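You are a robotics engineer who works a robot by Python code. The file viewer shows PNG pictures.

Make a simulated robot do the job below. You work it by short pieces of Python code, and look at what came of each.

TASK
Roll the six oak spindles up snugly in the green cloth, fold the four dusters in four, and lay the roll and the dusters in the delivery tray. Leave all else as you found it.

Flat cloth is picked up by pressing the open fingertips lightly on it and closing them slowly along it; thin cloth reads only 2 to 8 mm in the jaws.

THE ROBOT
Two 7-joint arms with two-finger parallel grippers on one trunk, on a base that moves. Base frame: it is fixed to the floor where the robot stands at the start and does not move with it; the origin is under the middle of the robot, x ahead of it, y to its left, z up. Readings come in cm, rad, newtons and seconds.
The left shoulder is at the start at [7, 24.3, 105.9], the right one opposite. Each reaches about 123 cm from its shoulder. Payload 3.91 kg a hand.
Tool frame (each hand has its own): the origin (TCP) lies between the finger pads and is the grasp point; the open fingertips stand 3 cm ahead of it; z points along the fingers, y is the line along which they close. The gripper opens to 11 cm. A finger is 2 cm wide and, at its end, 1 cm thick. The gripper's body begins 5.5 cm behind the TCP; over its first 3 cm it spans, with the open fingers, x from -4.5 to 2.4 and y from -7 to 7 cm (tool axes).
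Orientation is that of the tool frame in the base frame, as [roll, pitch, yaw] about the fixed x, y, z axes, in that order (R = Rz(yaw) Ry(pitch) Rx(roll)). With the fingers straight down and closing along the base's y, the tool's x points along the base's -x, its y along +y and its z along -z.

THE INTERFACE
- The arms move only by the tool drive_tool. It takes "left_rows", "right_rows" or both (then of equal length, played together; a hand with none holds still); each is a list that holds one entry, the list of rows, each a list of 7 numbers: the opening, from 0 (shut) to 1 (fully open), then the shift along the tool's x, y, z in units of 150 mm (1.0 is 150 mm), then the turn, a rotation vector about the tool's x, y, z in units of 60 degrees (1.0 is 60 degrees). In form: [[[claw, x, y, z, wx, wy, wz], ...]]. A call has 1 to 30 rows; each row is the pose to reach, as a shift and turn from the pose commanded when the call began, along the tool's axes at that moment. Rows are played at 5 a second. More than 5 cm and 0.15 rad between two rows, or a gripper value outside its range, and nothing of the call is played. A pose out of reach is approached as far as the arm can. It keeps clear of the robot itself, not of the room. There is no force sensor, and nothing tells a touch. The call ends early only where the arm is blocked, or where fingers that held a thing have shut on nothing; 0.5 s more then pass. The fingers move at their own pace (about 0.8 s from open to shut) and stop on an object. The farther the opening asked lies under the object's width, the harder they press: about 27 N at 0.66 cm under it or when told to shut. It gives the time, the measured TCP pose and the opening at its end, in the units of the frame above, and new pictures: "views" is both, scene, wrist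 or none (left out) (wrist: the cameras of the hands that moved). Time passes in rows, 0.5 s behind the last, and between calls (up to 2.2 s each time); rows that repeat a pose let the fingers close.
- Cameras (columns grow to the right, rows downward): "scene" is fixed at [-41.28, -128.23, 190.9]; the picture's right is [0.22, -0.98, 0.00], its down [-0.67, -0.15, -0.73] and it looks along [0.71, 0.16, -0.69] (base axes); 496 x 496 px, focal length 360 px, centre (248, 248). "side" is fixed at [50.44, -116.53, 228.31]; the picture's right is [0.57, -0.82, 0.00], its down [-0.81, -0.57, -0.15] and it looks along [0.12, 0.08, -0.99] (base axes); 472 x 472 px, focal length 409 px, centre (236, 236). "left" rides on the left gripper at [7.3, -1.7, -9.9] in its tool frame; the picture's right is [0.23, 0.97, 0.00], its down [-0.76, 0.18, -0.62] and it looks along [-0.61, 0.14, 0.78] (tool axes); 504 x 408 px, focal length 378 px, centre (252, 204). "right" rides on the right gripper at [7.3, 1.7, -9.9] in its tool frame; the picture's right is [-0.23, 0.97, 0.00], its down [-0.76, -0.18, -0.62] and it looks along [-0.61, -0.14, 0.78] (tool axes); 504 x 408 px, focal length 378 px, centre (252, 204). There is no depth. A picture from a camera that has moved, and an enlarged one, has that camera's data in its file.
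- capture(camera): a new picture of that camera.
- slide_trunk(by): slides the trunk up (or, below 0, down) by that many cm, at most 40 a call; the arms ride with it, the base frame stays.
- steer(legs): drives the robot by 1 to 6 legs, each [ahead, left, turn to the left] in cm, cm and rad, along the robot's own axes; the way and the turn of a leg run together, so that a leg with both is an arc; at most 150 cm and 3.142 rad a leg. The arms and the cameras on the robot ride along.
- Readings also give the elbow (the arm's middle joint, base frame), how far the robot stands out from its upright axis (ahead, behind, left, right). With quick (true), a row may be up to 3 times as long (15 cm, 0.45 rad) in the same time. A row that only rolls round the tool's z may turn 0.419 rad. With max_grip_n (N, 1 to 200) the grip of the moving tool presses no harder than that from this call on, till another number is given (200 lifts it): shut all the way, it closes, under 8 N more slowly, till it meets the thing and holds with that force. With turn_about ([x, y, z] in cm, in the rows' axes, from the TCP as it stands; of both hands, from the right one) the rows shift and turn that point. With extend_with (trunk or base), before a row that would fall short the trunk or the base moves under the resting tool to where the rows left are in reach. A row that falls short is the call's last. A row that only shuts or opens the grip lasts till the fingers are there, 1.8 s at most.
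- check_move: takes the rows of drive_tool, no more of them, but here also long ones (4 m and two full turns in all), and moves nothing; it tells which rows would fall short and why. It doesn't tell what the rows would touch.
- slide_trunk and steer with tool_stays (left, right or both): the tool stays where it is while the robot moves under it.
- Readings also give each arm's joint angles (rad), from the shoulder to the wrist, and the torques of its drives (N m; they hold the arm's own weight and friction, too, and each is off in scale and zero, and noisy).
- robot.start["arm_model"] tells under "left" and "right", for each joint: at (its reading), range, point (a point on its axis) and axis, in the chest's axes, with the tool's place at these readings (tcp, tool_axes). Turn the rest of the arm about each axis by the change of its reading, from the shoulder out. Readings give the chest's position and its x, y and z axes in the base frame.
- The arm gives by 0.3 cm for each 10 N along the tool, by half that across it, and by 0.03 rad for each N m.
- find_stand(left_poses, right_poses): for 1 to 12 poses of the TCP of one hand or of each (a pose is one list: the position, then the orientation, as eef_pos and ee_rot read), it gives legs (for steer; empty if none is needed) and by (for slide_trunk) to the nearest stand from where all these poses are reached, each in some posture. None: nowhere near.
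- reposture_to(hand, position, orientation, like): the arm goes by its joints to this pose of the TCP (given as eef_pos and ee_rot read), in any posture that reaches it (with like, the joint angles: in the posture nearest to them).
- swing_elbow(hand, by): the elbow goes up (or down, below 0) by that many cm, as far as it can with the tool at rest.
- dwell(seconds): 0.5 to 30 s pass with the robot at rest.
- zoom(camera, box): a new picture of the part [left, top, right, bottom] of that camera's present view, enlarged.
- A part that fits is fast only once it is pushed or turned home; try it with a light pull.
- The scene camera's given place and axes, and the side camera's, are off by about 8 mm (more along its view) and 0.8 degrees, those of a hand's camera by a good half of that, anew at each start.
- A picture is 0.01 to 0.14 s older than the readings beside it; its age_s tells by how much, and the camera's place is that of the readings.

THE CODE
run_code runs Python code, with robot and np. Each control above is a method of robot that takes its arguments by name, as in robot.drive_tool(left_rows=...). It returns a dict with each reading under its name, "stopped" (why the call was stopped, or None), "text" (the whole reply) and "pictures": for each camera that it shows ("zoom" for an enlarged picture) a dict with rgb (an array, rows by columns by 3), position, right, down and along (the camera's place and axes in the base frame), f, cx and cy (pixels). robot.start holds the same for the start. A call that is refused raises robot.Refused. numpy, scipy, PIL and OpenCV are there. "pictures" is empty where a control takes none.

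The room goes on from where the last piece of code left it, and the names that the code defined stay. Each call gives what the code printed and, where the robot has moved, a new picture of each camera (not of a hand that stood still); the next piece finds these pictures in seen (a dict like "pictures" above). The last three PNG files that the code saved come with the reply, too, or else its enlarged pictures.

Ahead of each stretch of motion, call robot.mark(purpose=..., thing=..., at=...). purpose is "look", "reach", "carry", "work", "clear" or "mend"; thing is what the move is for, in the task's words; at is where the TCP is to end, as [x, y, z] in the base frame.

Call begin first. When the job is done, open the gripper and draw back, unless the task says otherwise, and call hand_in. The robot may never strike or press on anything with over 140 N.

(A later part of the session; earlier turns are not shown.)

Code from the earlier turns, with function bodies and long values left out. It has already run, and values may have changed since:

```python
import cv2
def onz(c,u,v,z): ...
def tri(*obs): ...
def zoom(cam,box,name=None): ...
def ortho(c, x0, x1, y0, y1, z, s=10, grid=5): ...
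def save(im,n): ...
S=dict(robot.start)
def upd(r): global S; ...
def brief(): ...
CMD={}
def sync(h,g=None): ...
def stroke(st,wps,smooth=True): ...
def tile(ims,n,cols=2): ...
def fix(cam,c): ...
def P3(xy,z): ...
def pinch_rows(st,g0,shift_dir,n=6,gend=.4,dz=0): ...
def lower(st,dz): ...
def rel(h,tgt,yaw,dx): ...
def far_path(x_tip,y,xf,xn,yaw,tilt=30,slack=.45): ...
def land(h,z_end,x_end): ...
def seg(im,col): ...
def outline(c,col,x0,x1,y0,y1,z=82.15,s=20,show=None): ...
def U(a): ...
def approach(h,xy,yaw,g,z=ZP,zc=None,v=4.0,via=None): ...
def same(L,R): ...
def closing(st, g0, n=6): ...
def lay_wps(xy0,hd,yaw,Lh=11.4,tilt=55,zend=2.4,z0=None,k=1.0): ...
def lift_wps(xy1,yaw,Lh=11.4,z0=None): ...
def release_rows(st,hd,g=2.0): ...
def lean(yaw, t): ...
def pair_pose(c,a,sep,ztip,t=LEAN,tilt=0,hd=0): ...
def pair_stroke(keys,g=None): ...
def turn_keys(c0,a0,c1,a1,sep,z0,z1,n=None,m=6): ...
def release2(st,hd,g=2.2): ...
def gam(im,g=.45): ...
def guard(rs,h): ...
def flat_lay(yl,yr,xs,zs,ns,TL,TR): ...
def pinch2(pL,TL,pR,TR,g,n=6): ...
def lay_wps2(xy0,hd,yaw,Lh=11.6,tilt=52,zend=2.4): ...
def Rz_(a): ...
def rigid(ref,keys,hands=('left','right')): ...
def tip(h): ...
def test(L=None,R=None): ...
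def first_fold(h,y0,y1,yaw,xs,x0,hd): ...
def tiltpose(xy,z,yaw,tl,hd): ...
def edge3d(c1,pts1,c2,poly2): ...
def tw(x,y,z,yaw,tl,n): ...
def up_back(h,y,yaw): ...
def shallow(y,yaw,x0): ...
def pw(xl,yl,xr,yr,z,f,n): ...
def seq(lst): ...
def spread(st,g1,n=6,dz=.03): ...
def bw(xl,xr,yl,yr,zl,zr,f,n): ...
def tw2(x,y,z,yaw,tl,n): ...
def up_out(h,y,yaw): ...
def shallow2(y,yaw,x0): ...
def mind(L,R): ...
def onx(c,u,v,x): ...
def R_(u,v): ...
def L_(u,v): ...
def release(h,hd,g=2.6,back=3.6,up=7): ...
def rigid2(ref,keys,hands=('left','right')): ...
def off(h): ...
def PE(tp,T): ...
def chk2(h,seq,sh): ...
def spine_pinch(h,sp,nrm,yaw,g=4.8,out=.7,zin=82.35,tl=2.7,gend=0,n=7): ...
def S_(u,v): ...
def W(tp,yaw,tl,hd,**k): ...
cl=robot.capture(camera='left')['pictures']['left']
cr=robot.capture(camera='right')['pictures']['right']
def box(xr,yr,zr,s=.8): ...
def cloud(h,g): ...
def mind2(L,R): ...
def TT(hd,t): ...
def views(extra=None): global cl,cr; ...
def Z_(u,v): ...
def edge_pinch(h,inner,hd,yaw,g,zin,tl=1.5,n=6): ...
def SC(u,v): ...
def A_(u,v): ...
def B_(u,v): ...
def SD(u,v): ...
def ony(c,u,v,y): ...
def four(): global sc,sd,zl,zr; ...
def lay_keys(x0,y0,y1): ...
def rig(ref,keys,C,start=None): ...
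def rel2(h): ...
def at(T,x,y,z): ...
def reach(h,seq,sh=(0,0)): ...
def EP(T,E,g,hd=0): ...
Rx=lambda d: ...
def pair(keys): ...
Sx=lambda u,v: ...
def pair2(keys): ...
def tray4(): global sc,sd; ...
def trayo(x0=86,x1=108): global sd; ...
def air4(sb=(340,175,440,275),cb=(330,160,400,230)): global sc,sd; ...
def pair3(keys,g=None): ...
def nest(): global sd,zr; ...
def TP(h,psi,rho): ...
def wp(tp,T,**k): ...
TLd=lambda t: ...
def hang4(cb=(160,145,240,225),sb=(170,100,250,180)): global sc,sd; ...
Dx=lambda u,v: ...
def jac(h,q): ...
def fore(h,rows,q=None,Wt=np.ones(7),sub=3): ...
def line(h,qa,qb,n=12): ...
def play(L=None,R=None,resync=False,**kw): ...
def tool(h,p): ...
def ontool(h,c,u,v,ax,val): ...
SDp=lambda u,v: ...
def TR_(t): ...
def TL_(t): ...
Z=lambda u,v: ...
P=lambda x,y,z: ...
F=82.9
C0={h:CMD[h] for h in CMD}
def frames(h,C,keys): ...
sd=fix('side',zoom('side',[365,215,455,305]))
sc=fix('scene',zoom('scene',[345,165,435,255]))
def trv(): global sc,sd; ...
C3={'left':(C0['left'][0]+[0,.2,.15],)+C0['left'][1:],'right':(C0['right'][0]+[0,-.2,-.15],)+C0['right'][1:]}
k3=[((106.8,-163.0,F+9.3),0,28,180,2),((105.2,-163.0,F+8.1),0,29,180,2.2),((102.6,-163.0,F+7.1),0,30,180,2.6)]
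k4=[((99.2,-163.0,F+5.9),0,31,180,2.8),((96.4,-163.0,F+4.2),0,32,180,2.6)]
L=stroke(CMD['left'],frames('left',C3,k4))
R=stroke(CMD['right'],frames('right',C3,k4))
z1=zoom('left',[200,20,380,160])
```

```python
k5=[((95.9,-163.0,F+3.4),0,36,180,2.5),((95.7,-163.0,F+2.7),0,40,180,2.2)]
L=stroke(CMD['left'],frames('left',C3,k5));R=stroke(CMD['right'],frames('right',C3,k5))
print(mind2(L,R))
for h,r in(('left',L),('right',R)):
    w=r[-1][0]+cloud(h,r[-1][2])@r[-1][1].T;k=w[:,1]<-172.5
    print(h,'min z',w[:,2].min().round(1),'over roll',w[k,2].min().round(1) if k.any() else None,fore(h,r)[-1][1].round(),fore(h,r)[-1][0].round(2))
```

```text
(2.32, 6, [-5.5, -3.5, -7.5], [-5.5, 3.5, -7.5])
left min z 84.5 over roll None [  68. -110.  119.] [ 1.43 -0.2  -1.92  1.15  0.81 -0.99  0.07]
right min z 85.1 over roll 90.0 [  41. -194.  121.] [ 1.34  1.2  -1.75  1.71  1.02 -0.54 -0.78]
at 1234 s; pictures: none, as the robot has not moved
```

```python
try:
    play(L=L,R=R)
    def rel3(h,g):
        p,T,_=CMD[h];b=-T[:,2].copy();b[1]=0;b/=np.linalg.norm(b);uy=T[:,1]*np.sign(T[2,1])
        return stroke(CMD[h],[dict(d=b*.4+uy*.3,g=g,n=3),dict(d=b*2.2+[-.5,0,0],n=2.5),dict(d=b*3+[-.8,0,.3],n=2.5),dict(d=[-1.5,0,7],n=3)])
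    L=rel3('left',2.2);R=rel3('right',2.6);print(mind2(L,R))
    robot.mark(purpose='clear',thing='yellow duster',at=L[-1][0].round(1).tolist())
    play(L=L,R=R)
except RuntimeError as e: print(e)
print(tip('left'),tip('right'));trv()
```

```text
right wrist nearly straight 0.54 elbow forecast 121
left at [  94.04 -157.77   87.75] err [0.06 0.01 0.18] rot err [0.0, 0.0, 0.001] gap 0.52 elbow [67.7, -108.5, 119.6] t 1235.9
right at [  93.68 -168.14   88.21] err [0.06 0.08 0.05] rot err [0.002, 0.002, 0.002] gap 0.9 elbow [39.9, -193.6, 121.6] t 1235.9
(2.32, 12, [-5.5, 3.5, -7.5], [-5.5, -3.5, -7.5])
right wrist nearly straight 0.54 elbow forecast 121
left at [  92.5  -157.75   89.6 ] err [0.12 0.03 0.14] rot err [0.003, 0.004, 0.003] gap 2.23 elbow [68.1, -107.9, 121.2] t 1237.7
right at [  92.1  -168.2    90.06] err [0.08 0.02 0.01] rot err [0.007, -0.004, 0.001] gap 2.61 elbow [38.2, -194.5, 122.3] t 1237.7
left at [  87.89 -157.78   99.53] err [ 0.08 -0.    0.18] rot err [0.003, 0.004, 0.003] gap 2.23 elbow [68.8, -105.8, 127.4] t 1239.5
right at [  87.52 -168.22   99.99] err [0.07 0.   0.05] rot err [0.007, -0.004, 0.001] gap 2.61 elbow [32.7, -196.7, 125.4] t 1239.5
[  89.71 -158.3    97.09] [  89.35 -167.7    97.68]
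at 1240 s; pictures: scene, right, left, side, b.png
```

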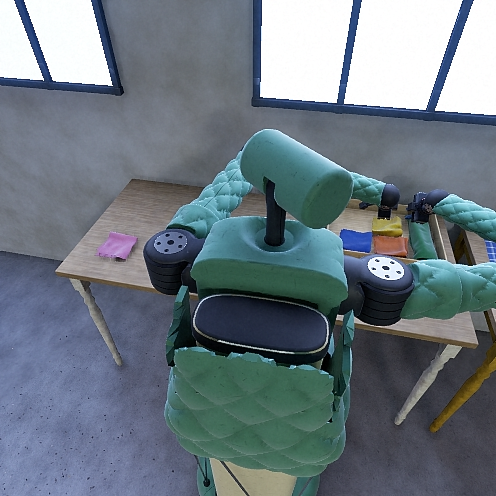

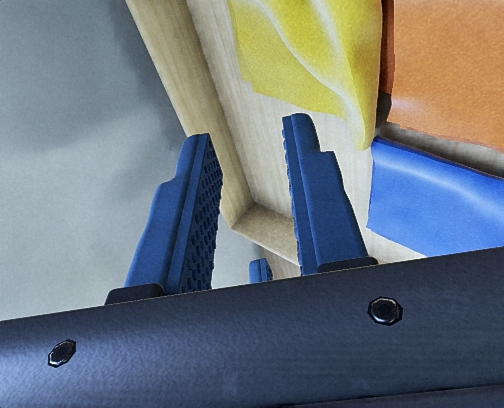

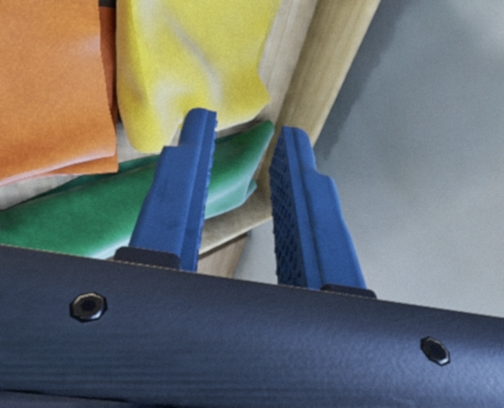

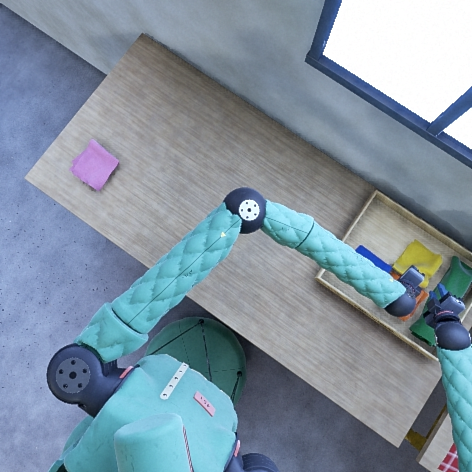

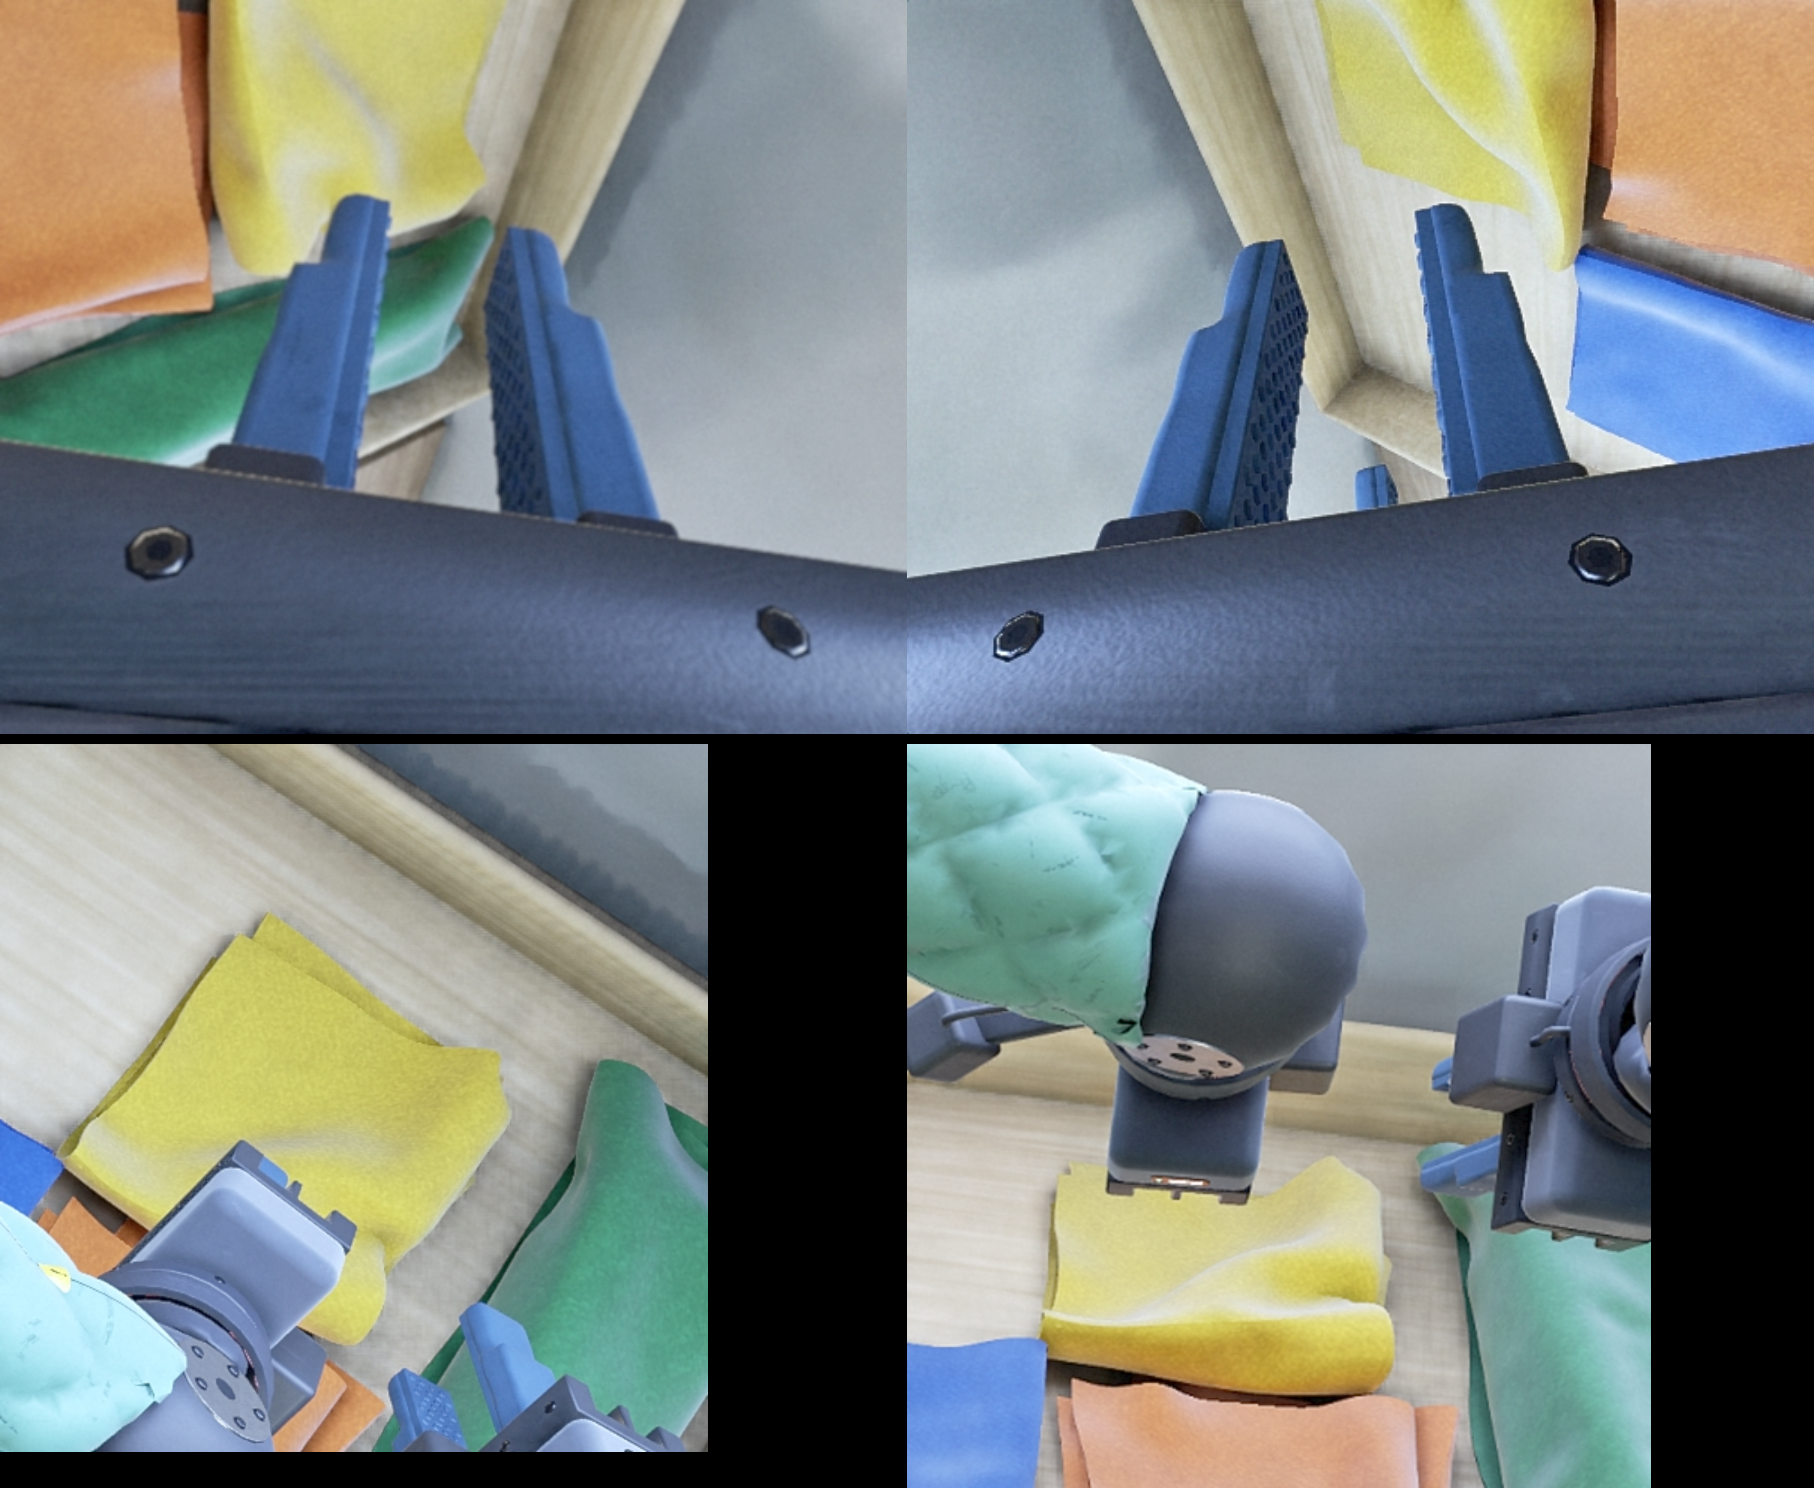

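```python
print('spine left top',tri((sc,*Sx(1043,1310)),(sd,*Dx(75,1150)),(cr,*R_(1562,270))))
print('spine right top',tri((sc,*Sx(1385,1305)),(sd,*Dx(375,1335)),(cl,*L_(262,274))))
print('crease hem peak',tri((sc,*Sx(1337,1157)),(sd,*Dx(498,1053)),(cl,*L_(486,185))))
print('open corners',[onz(sd,*Dx(*q),F+.3).round(1).tolist() for q in((267,912),(237,936),(214,958))])
z2=zoom('right',[200,0,420,170]);z1=zoom('left',[80,0,300,170]);zc=fix('scene',zoom('scene',[365,208,415,250]))
tile([gam(cv2.resize(i['rgb'],None,fx=1.7,fy=1.7),.9) for i in(z1,z2,zc)]+[ortho(sd,86,110,-175,-151,F+.8,s=30,grid=2)],'a.png')
```

```text
spine left top (array([  91.53, -156.26,   85.35]), [0.16, 0.09, 0.24])
spine right top (array([  91.54, -168.56,   87.13]), [0.6, 0.51, 0.9])
crease hem peak (array([ 104.79, -168.42,   84.69]), [0.21, 0.13, 0.17])
open corners [[104.9, -158.2, 83.2], [103.4, -157.7, 83.2], [102.1, -157.4, 83.2]]
at 1240 s; pictures: a.png
```

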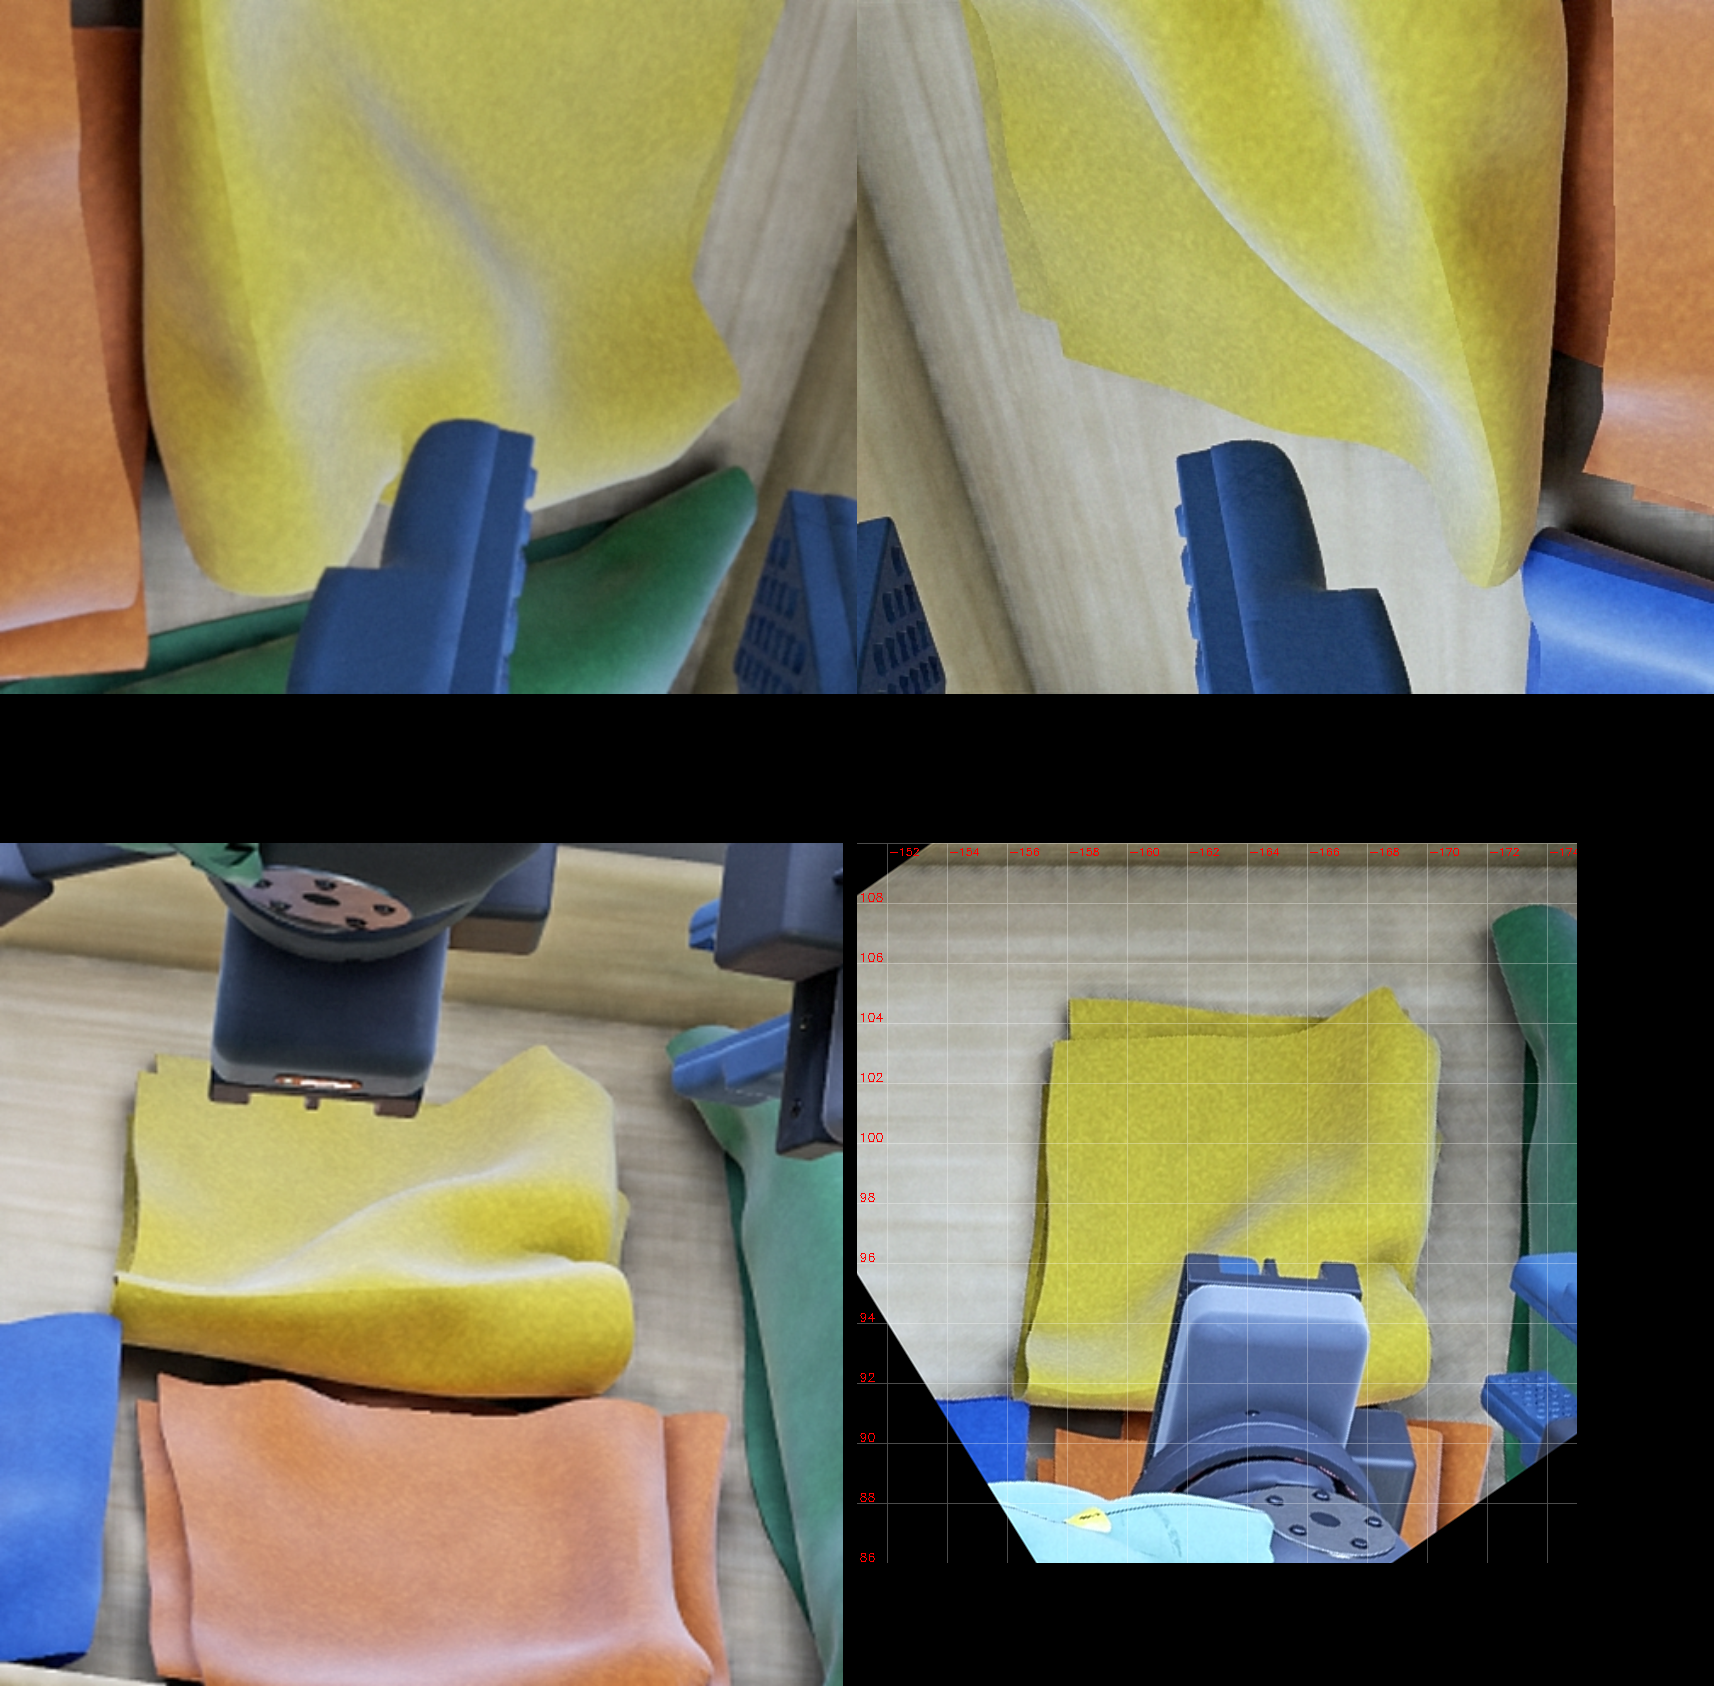

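```python
Tp=TT(180,22)@lean(-90,6)
R=stroke(CMD['right'],[wp([92.6,-167.6,F+7.5],Tp,g=.6,n=5),wp([92.8,-167.6,F+3.6],Tp,n=3),wp([92.0,-167.6,F+1.05],Tp,n=4),wp([91.9,-167.6,F+1.0],Tp,n=1.5),wp([91.6,-167.6,F+3.5],Tp,n=2.5),wp([88.5,-166,F+12],Tp,g=2,n=4)])
L=stroke(CMD['left'],[wp([84,-146,101],TT(180,25)@lean(90,10),n=6),wp([80,-135,102],TT(180,15)@lean(90,10),n=5)])
L,R=same(L,R);print(mind2(L,R));test(L,R)
robot.mark(purpose='work',thing='yellow duster',at=[91,-167.8,86.7])
try: play(L=L,R=R)
except RuntimeError as e: print(e)
sd=fix('side',zoom('side',[375,220,465,310]));zc=fix('scene',zoom('scene',[360,205,420,260]))
views([gam(cv2.resize(zc['rgb'],None,fx=1.5,fy=1.5),.9),ortho(sd,86,110,-175,-151,F+.8,s=30,grid=2)])
```

```text
(2.68, 0, [-5.5, 3.5, -7.5], [-5.5, -3.5, -7.5])
left 22 rows; max step 2.33 0.044
right 22 rows; max step 2.3 0.064
every row is in reach
left at [  79.26 -134.48  104.97] err [ 0.02 -0.    0.12] rot err [-0.003, -0.007, -0.0] gap 2.23 elbow [67.4, -81.4, 130.6] t 1244.2
right at [  87.41 -166.32   97.67] err [ 0.03 -0.01  0.  ] rot err [0.001, 0.0, -0.001] gap 2.0 elbow [38.1, -194.7, 125.6] t 1244.2
at 1244 s; pictures: scene, right, left, side, b.png
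```

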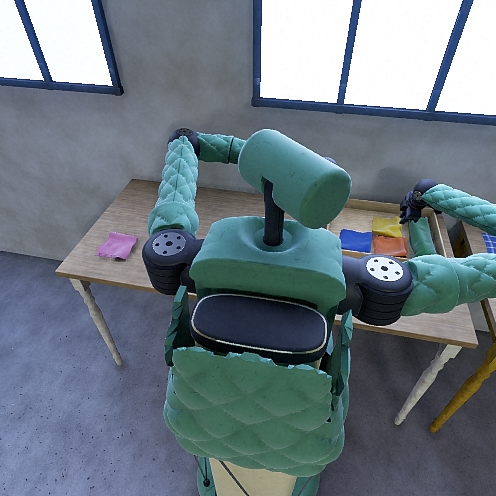

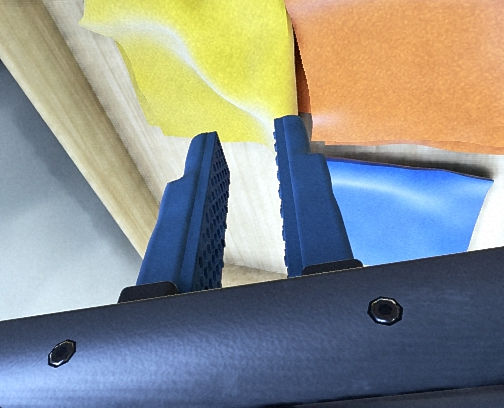

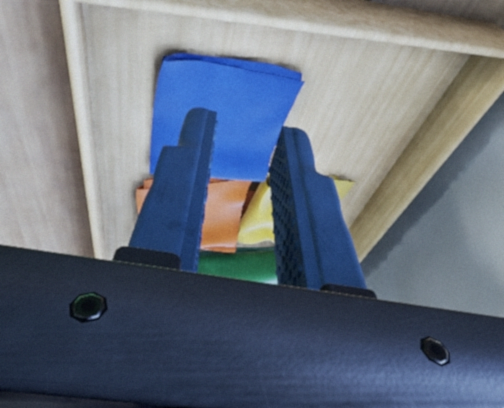

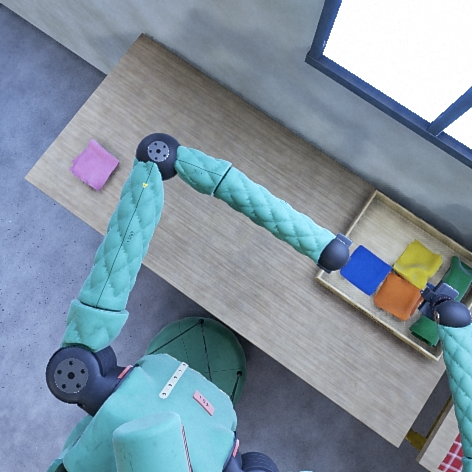

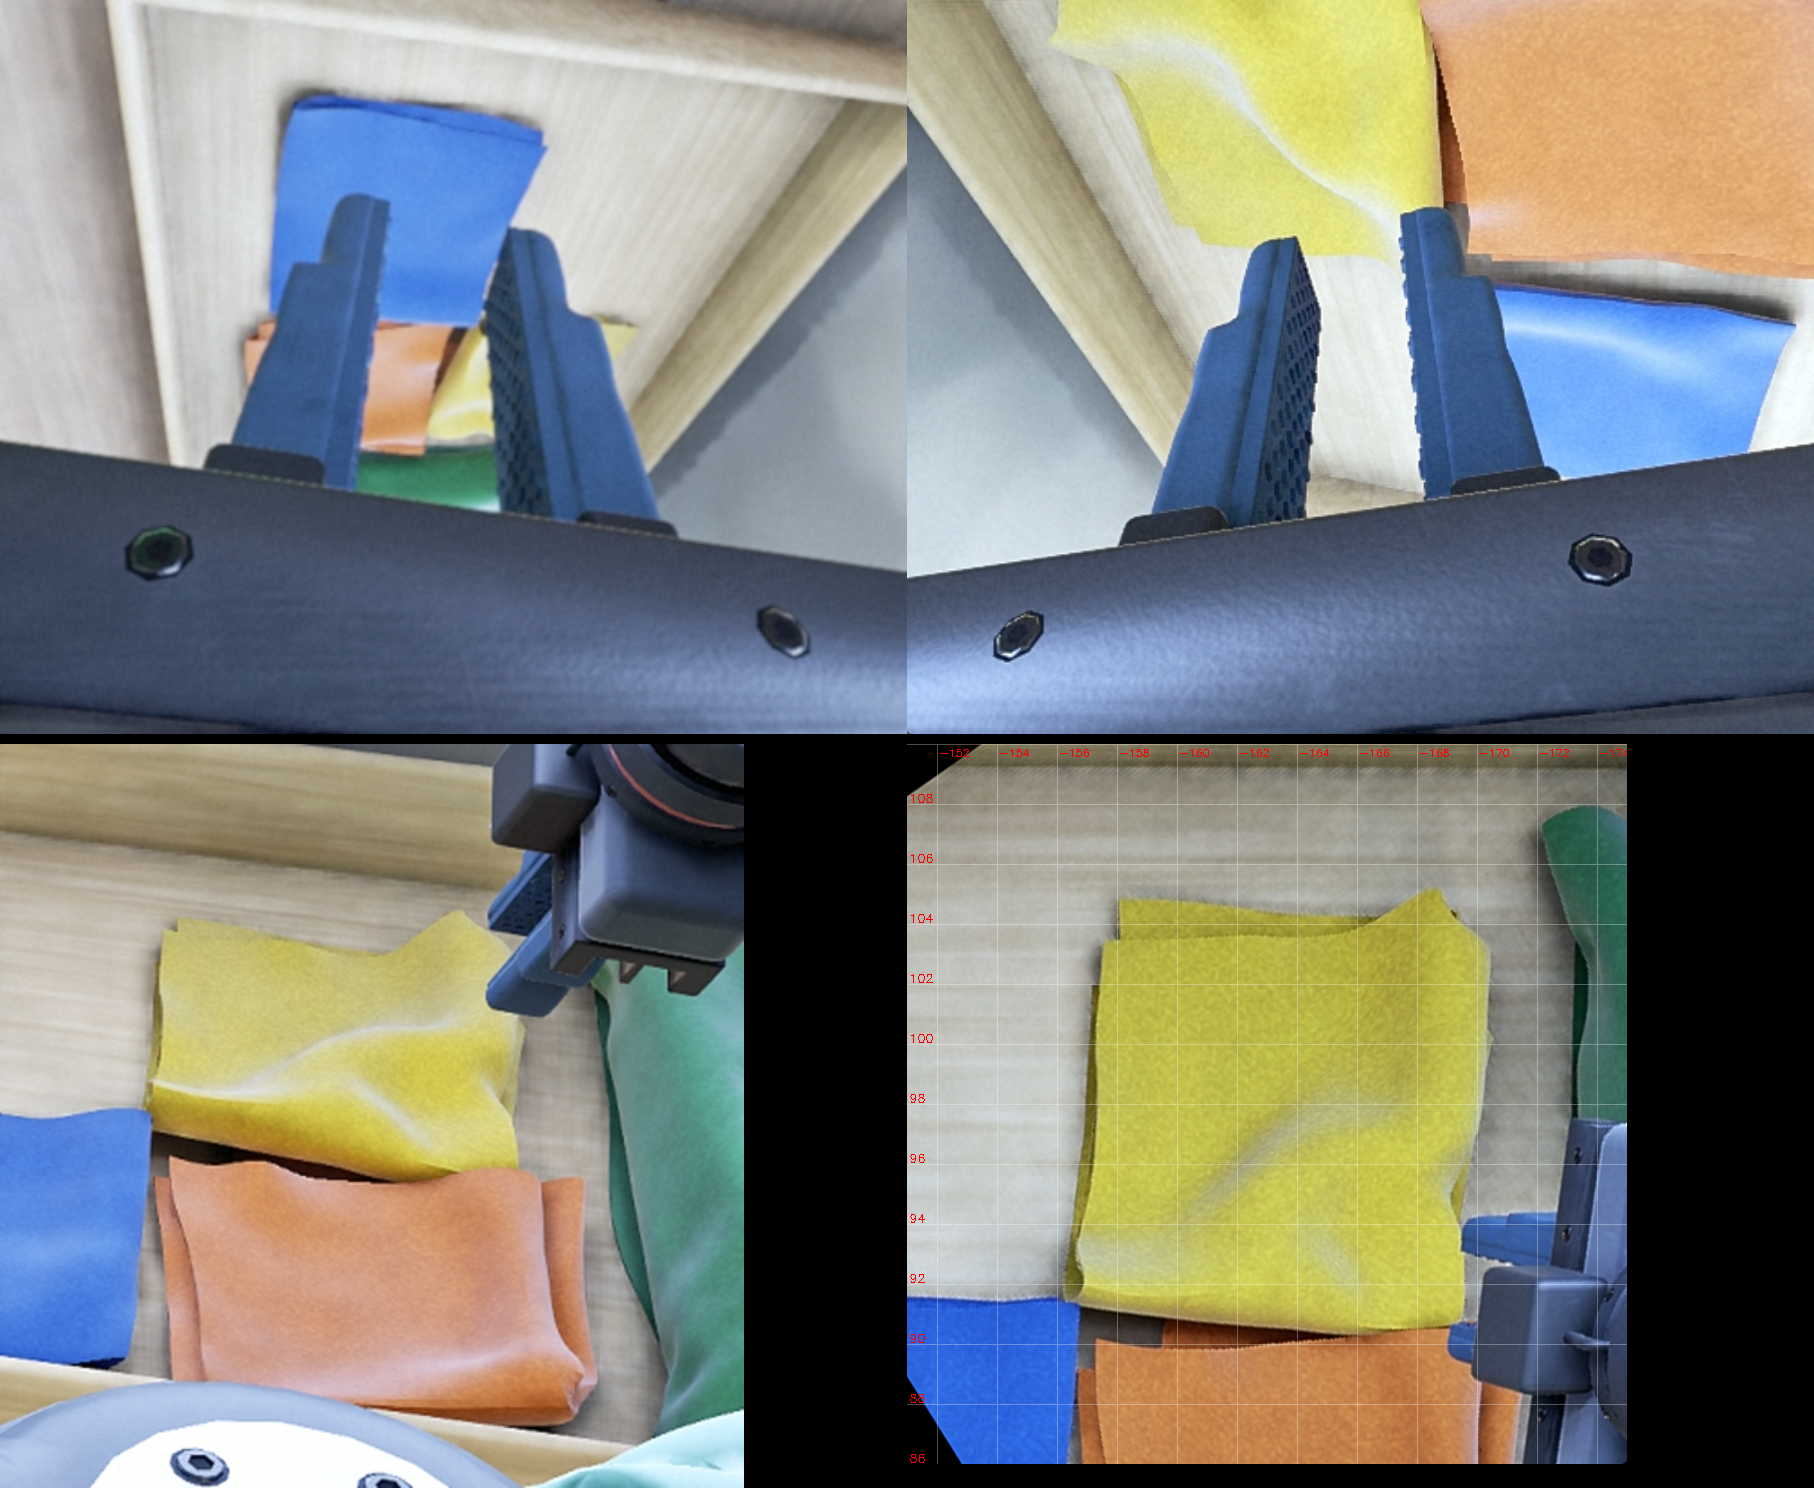

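```python
Cx=lambda u,v:(u/1.5,(v-744)/1.5)
print([onx(zc,*Cx(*q),x).round(1).tolist() for q,x in(((390,1024),97.0),((390,1024),98.0),((320,1042),96.5),((152,1080),91.6))])
print('orange hem',[onx(zc,*Cx(*q),x).round(1).tolist() for q,x in(((250,1162),90),((490,1168),90.4))])
sp=fix('side',zoom('side',[60,130,130,200]));scp=fix('scene',zoom('scene',[88,218,148,278]))
tile([gam(ortho(sp,50,72,-58,-36,82.5,s=36,grid=2),.9),gam(cv2.resize(scp['rgb'],(792,792)),.9)],'a.png')
```

```text
[[97.0, -165.1, 85.2], [98.0, -165.4, 84.4], [96.5, -162.8, 84.3], [91.6, -156.4, 85.4]]
orange hem [[90.0, -160.2, 83.5], [90.4, -168.3, 84.4]]
at 1244 s; pictures: a.png
```

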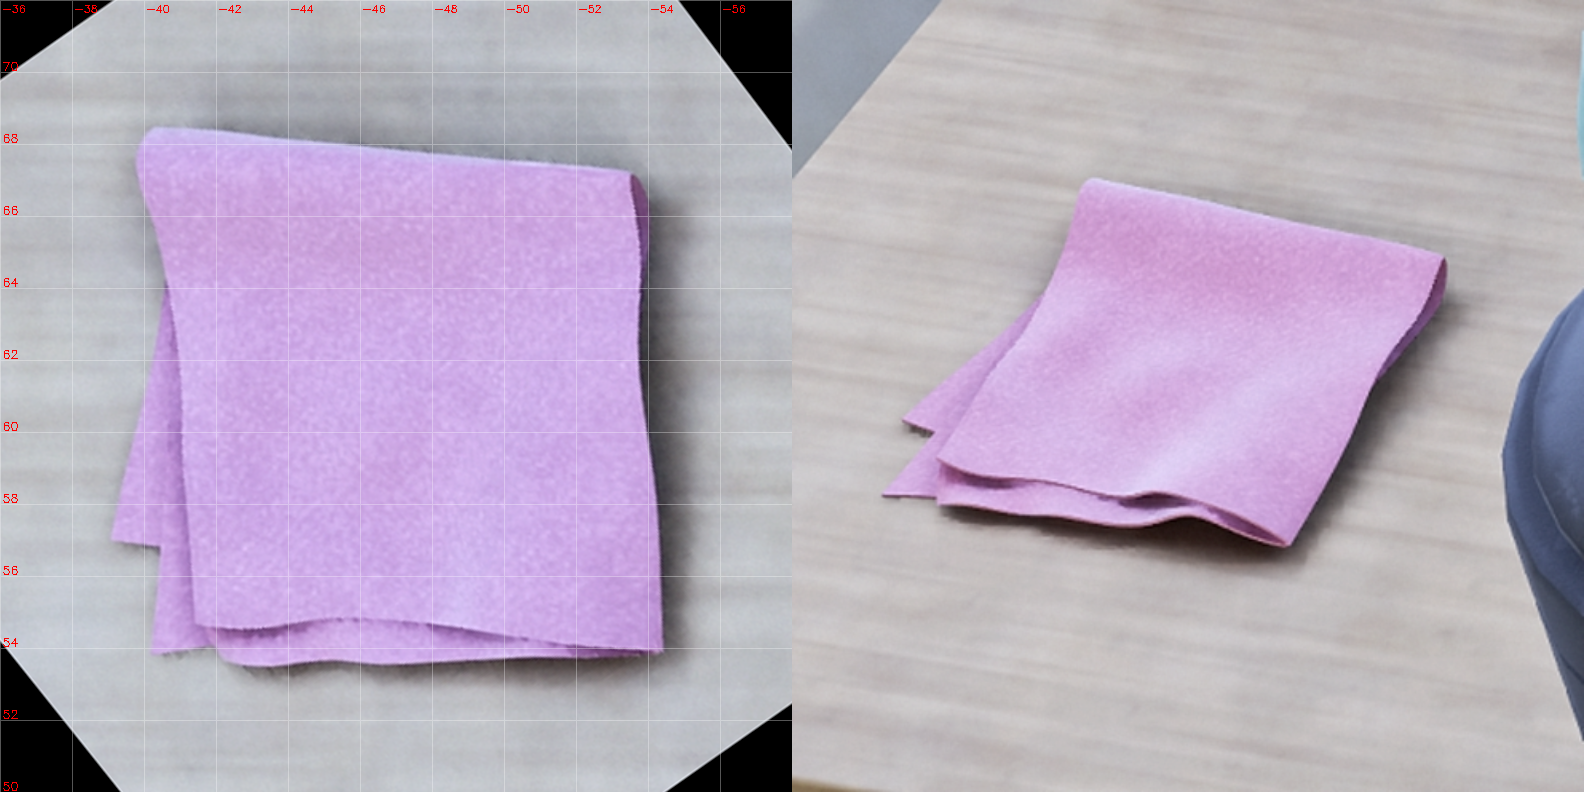

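```python
TRp=TT(180,52)@lean(-90,10);TLp=TT(180,52)@lean(90,18)
for sh in([-11,46],[-14,56],[-6,40]):
    print(sh)
    print(' R',reach('right',[([60,-75,98],TT(180,35)@lean(-90,10)),([52,-53,86],TRp),([56,-53,84.5],TRp),([62,-53,96],TT(180,25)@lean(-90,10)),([64,-53,111],lean(-90,10))],sh))
    print(' L',reach('left',[([58,-55,100],TT(180,35)@lean(90,15)),([50,-43,88],TLp),([56,-43,86],TLp),([62,-43,96],TT(180,25)@lean(90,18)),([64,-43,111],lean(90,18))],sh))
print({k:S[k] for k in S if 'stand' in k or 'out' in k or 'trunk' in k})
```

```text
[-11, 46]
 R right hand would fall short: row 5 (row 5: the arm would meet the other arm; short by 11.5 cm and 0.332 rad; the last pose is in reach with the trunk moved by 15.0 cm; with extend_with the robot looks for a place from which the rows are in reach)
 L every row is in reach
[-14, 56]
 R right hand would fall short: row 5 (row 5: the arm would meet the other arm; short by 13.5 cm and 0.384 rad; the last pose is in reach with the trunk moved by -20.0 cm; with extend_with the robot looks for a place from which the rows are in reach)
 L every row is in reach
[-6, 40]
 R right hand would fall short: row 5 (row 5: the arm would meet the other arm; short by 8.4 cm and 0.244 rad; the last pose is in reach with the trunk moved by 15.0 cm; with extend_with the robot looks for a place from which the rows are in reach)
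 L left hand would fall short: row 1, 2, 3 (row 1: joint 4 at its end (1 is at the shoulder); short by 3.7 cm and 0.035 rad; another posture of the arm reaches the last pose; with extend_with the robot looks for a place from which the rows are in reach)
{'trunk travel left (down, up)': [-71.7, 22.3], 'stands out': [80.0, 27.0, 45.0, 84.0], "left joints allow a turn about the tool's z of": [2.967, -3.491], "right joints allow a turn about the tool's z of": [3.84, -2.094]}
at 1244 s; pictures: scene, side
```

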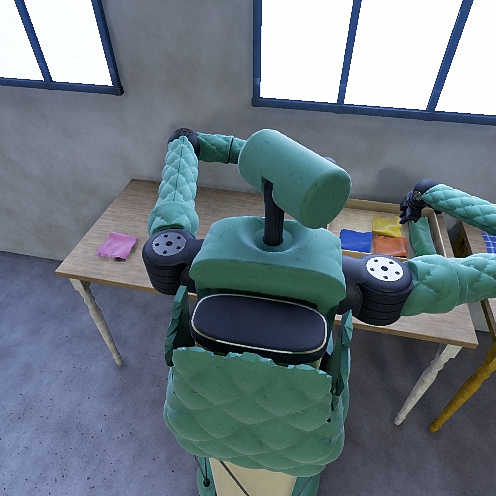

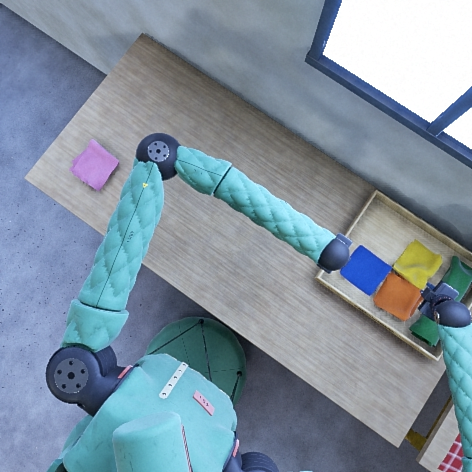

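```python
c=fix('side',robot.capture(camera='side')['pictures']['side']);print([onz(c,u,v,0).round().tolist() for u,v in((0,472),(0,300),(60,472),(0,380))])
robot.mark(purpose='reach',thing='pink duster',at=[68,-86,105])
r=upd(robot.steer(legs=[[-10.5,48.5,0]]))
sync('left');sync('right');brief();print(tip('left'),tip('right'))
```

```text
[[-92.0, -69.0, 0.0], [-24.0, -12.0, 0.0], [-74.0, -94.0, 0.0], [-56.0, -39.0, 0.0]]
t 1247.7 stopped None base [-2.4, -72.36, 0.02]
  left [67.56, -86.46, 105.02] [2.869, 0.173, 1.515] gap 2.23 elbow [56.2, -33.4, 130.6] q [1.646, 0.325, -1.719, 1.887, 1.319, -1.244, 0.002]
  right [75.44, -118.37, 97.79] [-2.756, 0.098, -1.541] gap 2.0 elbow [25.9, -146.5, 125.7] q [1.525, 1.258, -1.726, 1.878, 1.316, -1.014, -0.871]
[ 68.34 -87.   102.17] [  76.56 -118.06   95.02]
at 1248 s; pictures: scene, right, left, side
```

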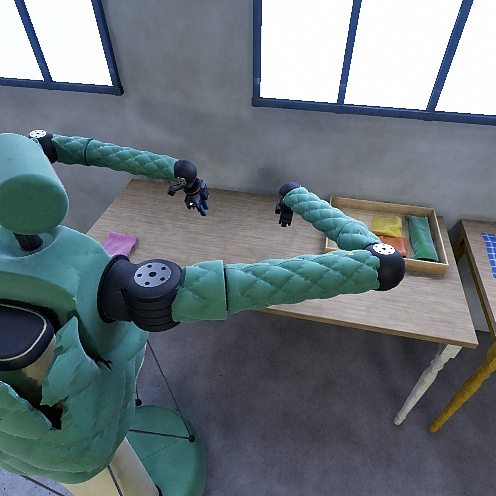

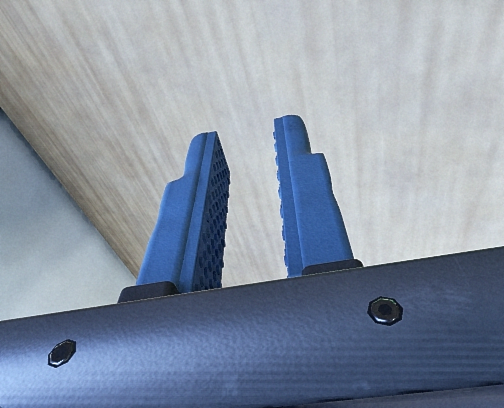

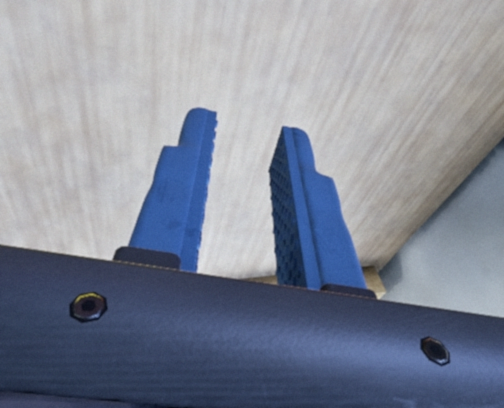

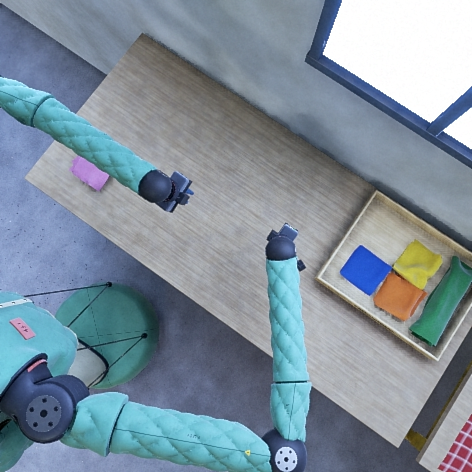

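```python
L=stroke(CMD['left'],[wp([60,-66,99],TT(180,30)@lean(90,14),n=6),wp([52.5,-44,92],TT(180,47)@lean(90,17),g=3.5,n=7),wp([51.5,-41.5,89],TLp,n=3)])
R=stroke(CMD['right'],[wp([66,-92,96],TT(180,32)@lean(-90,8),n=7),wp([54,-60,90],TT(180,48)@lean(-90,10),g=4,n=9),wp([51.8,-53.2,86],TRp,n=4)])
L,R=same(L,R);print(mind2(L,R));test(L,R)
for h,r in(('left',L),('right',R)):
    o=fore(h,r);print(h,[(x[1].round().tolist(),round(float(x[0][3]),2),round(float(x[0][5]),2)) for x in o[::4]+[o[-1]]],o[-1][0].round(2))
```

```text
(6.46, 21, [-5.5, -1.9, -7.5], [-5.5, -0.4, -9.1])
left 22 rows; max step 3.88 0.044
right 22 rows; max step 4.03 0.031
every row is in reach
left [([56.0, -33.0, 130.0], 1.89, -1.23), ([50.0, -19.0, 129.0], 2.2, -1.18), ([38.0, -6.0, 126.0], 2.42, -1.09), ([21.0, 3.0, 124.0], 2.5, -0.87), ([14.0, 5.0, 123.0], 2.46, -0.7), ([13.0, 5.0, 123.0], 2.46, -0.69), ([13.0, 5.0, 123.0], 2.46, -0.69)] [ 1.32  1.43 -2.03  2.46 -0.09 -0.69  0.1 ]
right [([27.0, -146.0, 125.0], 1.87, -1.0), ([30.0, -145.0, 125.0], 2.12, -1.03), ([39.0, -139.0, 122.0], 2.3, -1.18), ([48.0, -127.0, 116.0], 2.34, -1.42), ([54.0, -112.0, 109.0], 2.26, -1.65), ([54.0, -103.0, 105.0], 2.15, -1.72), ([54.0, -103.0, 105.0], 2.14, -1.72)] [ 1.17  0.2  -1.86  2.14  0.15 -1.72  0.35]
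at 1248 s; pictures: scene, side
```

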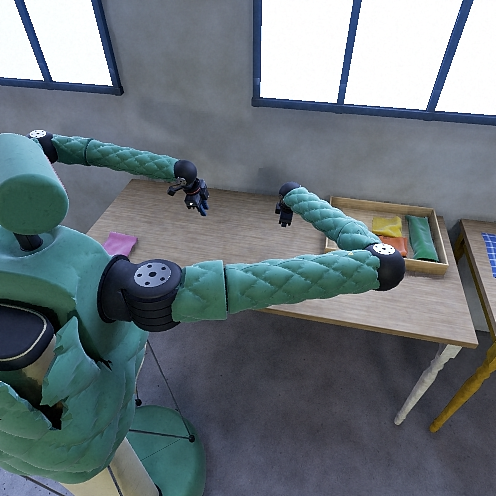

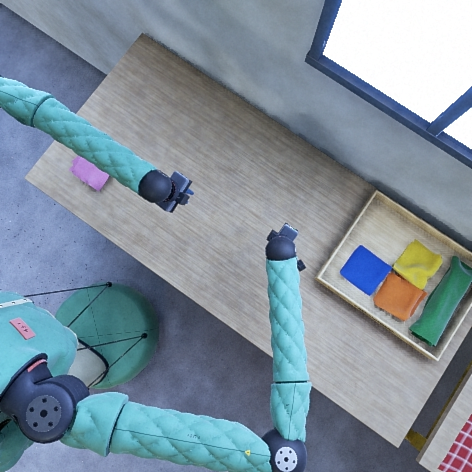

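```python
robot.mark(purpose='reach',thing='pink duster',at=R[-1][0].round(1).tolist())
r=upd(robot.swing_elbow(hand='right',by=16));print(S['right_elbow']);sync('right')
L=stroke(CMD['left'],[wp([63,-64,100],TT(180,27)@lean(90,14),n=6),wp([55,-43,93],TT(180,44)@lean(90,17),g=3.5,n=7),wp([51.5,-41,89.5],TLp,n=4)])
R=stroke(CMD['right'],[wp([66,-92,96],TT(180,32)@lean(-90,8),n=7),wp([54,-60,90],TT(180,48)@lean(-90,10),g=4,n=9),wp([51.8,-53.2,86],TRp,n=4)])
L,R=same(L,R);print(mind2(L,R));test(L,R)
for h,r in(('left',L),('right',R)):
    o=fore(h,r);print(h,[(x[1].round().tolist(),round(float(x[0][3]),2),round(float(x[0][5]),2)) for x in o[::4]+[o[-1]]],o[-1][0].round(2))
try:
    play(L=L[:12],R=R[:12]);assert min(S['left_elbow'][2],S['right_elbow'][2])>114
    play(L=L[12:],R=R[12:])
except (RuntimeError,AssertionError) as e: print('EX',e)
sp=fix('side',zoom('side',[55,125,135,205]))
views([gam(ortho(sp,46,72,-60,-34,82.5,s=26,grid=2),.9)])
```

```text
[29.5, -143.2, 139.5]
(7.01, 21, [-5.5, -1.9, -7.5], [-5.5, -0.4, -9.1])
left 22 rows; max step 4.01 0.043
right 22 rows; max step 4.04 0.031
every row is in reach
left [([56.0, -33.0, 130.0], 1.89, -1.23), ([49.0, -18.0, 130.0], 2.16, -1.16), ([37.0, -5.0, 127.0], 2.36, -1.05), ([21.0, 3.0, 124.0], 2.45, -0.83), ([13.0, 5.0, 123.0], 2.47, -0.69), ([12.0, 5.0, 123.0], 2.46, -0.68), ([12.0, 5.0, 123.0], 2.46, -0.68)] [ 1.3   1.45 -2.    2.46 -0.06 -0.68  0.08]
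right [([31.0, -143.0, 139.0], 1.87, -0.69), ([34.0, -140.0, 140.0], 2.12, -0.73), ([43.0, -134.0, 138.0], 2.3, -0.93), ([53.0, -121.0, 133.0], 2.34, -1.24), ([59.0, -104.0, 127.0], 2.26, -1.51), ([59.0, -95.0, 122.0], 2.15, -1.61), ([59.0, -95.0, 122.0], 2.14, -1.62)] [ 1.51  0.04 -2.14  2.14  0.37 -1.62  0.74]
left at [ 55.5  -48.13  97.09] err [ 0.02  0.04 -0.13] rot err [0.001, 0.003, -0.004] gap 3.13 elbow [25.2, 1.9, 124.6] t 1253.4
right at [ 58.81 -78.04  95.63] err [-0.01  0.2   0.02] rot err [-0.005, 0.003, -0.001] gap 2.9 elbow [48.7, -128.4, 126.8] t 1253.4
left at [ 49.32 -40.15  91.11] err [ 0.07 -0.08 -0.15] rot err [0.001, 0.005, 0.004] gap 3.51 elbow [12.3, 5.4, 122.9] t 1256.5
right at [ 49.46 -53.75  87.71] err [-0.01 -0.03 -0.11] rot err [-0.002, 0.002, -0.005] gap 4.03 elbow [57.4, -99.3, 113.9] t 1256.5
at 1256 s; pictures: scene, right, left, side, b.png
```

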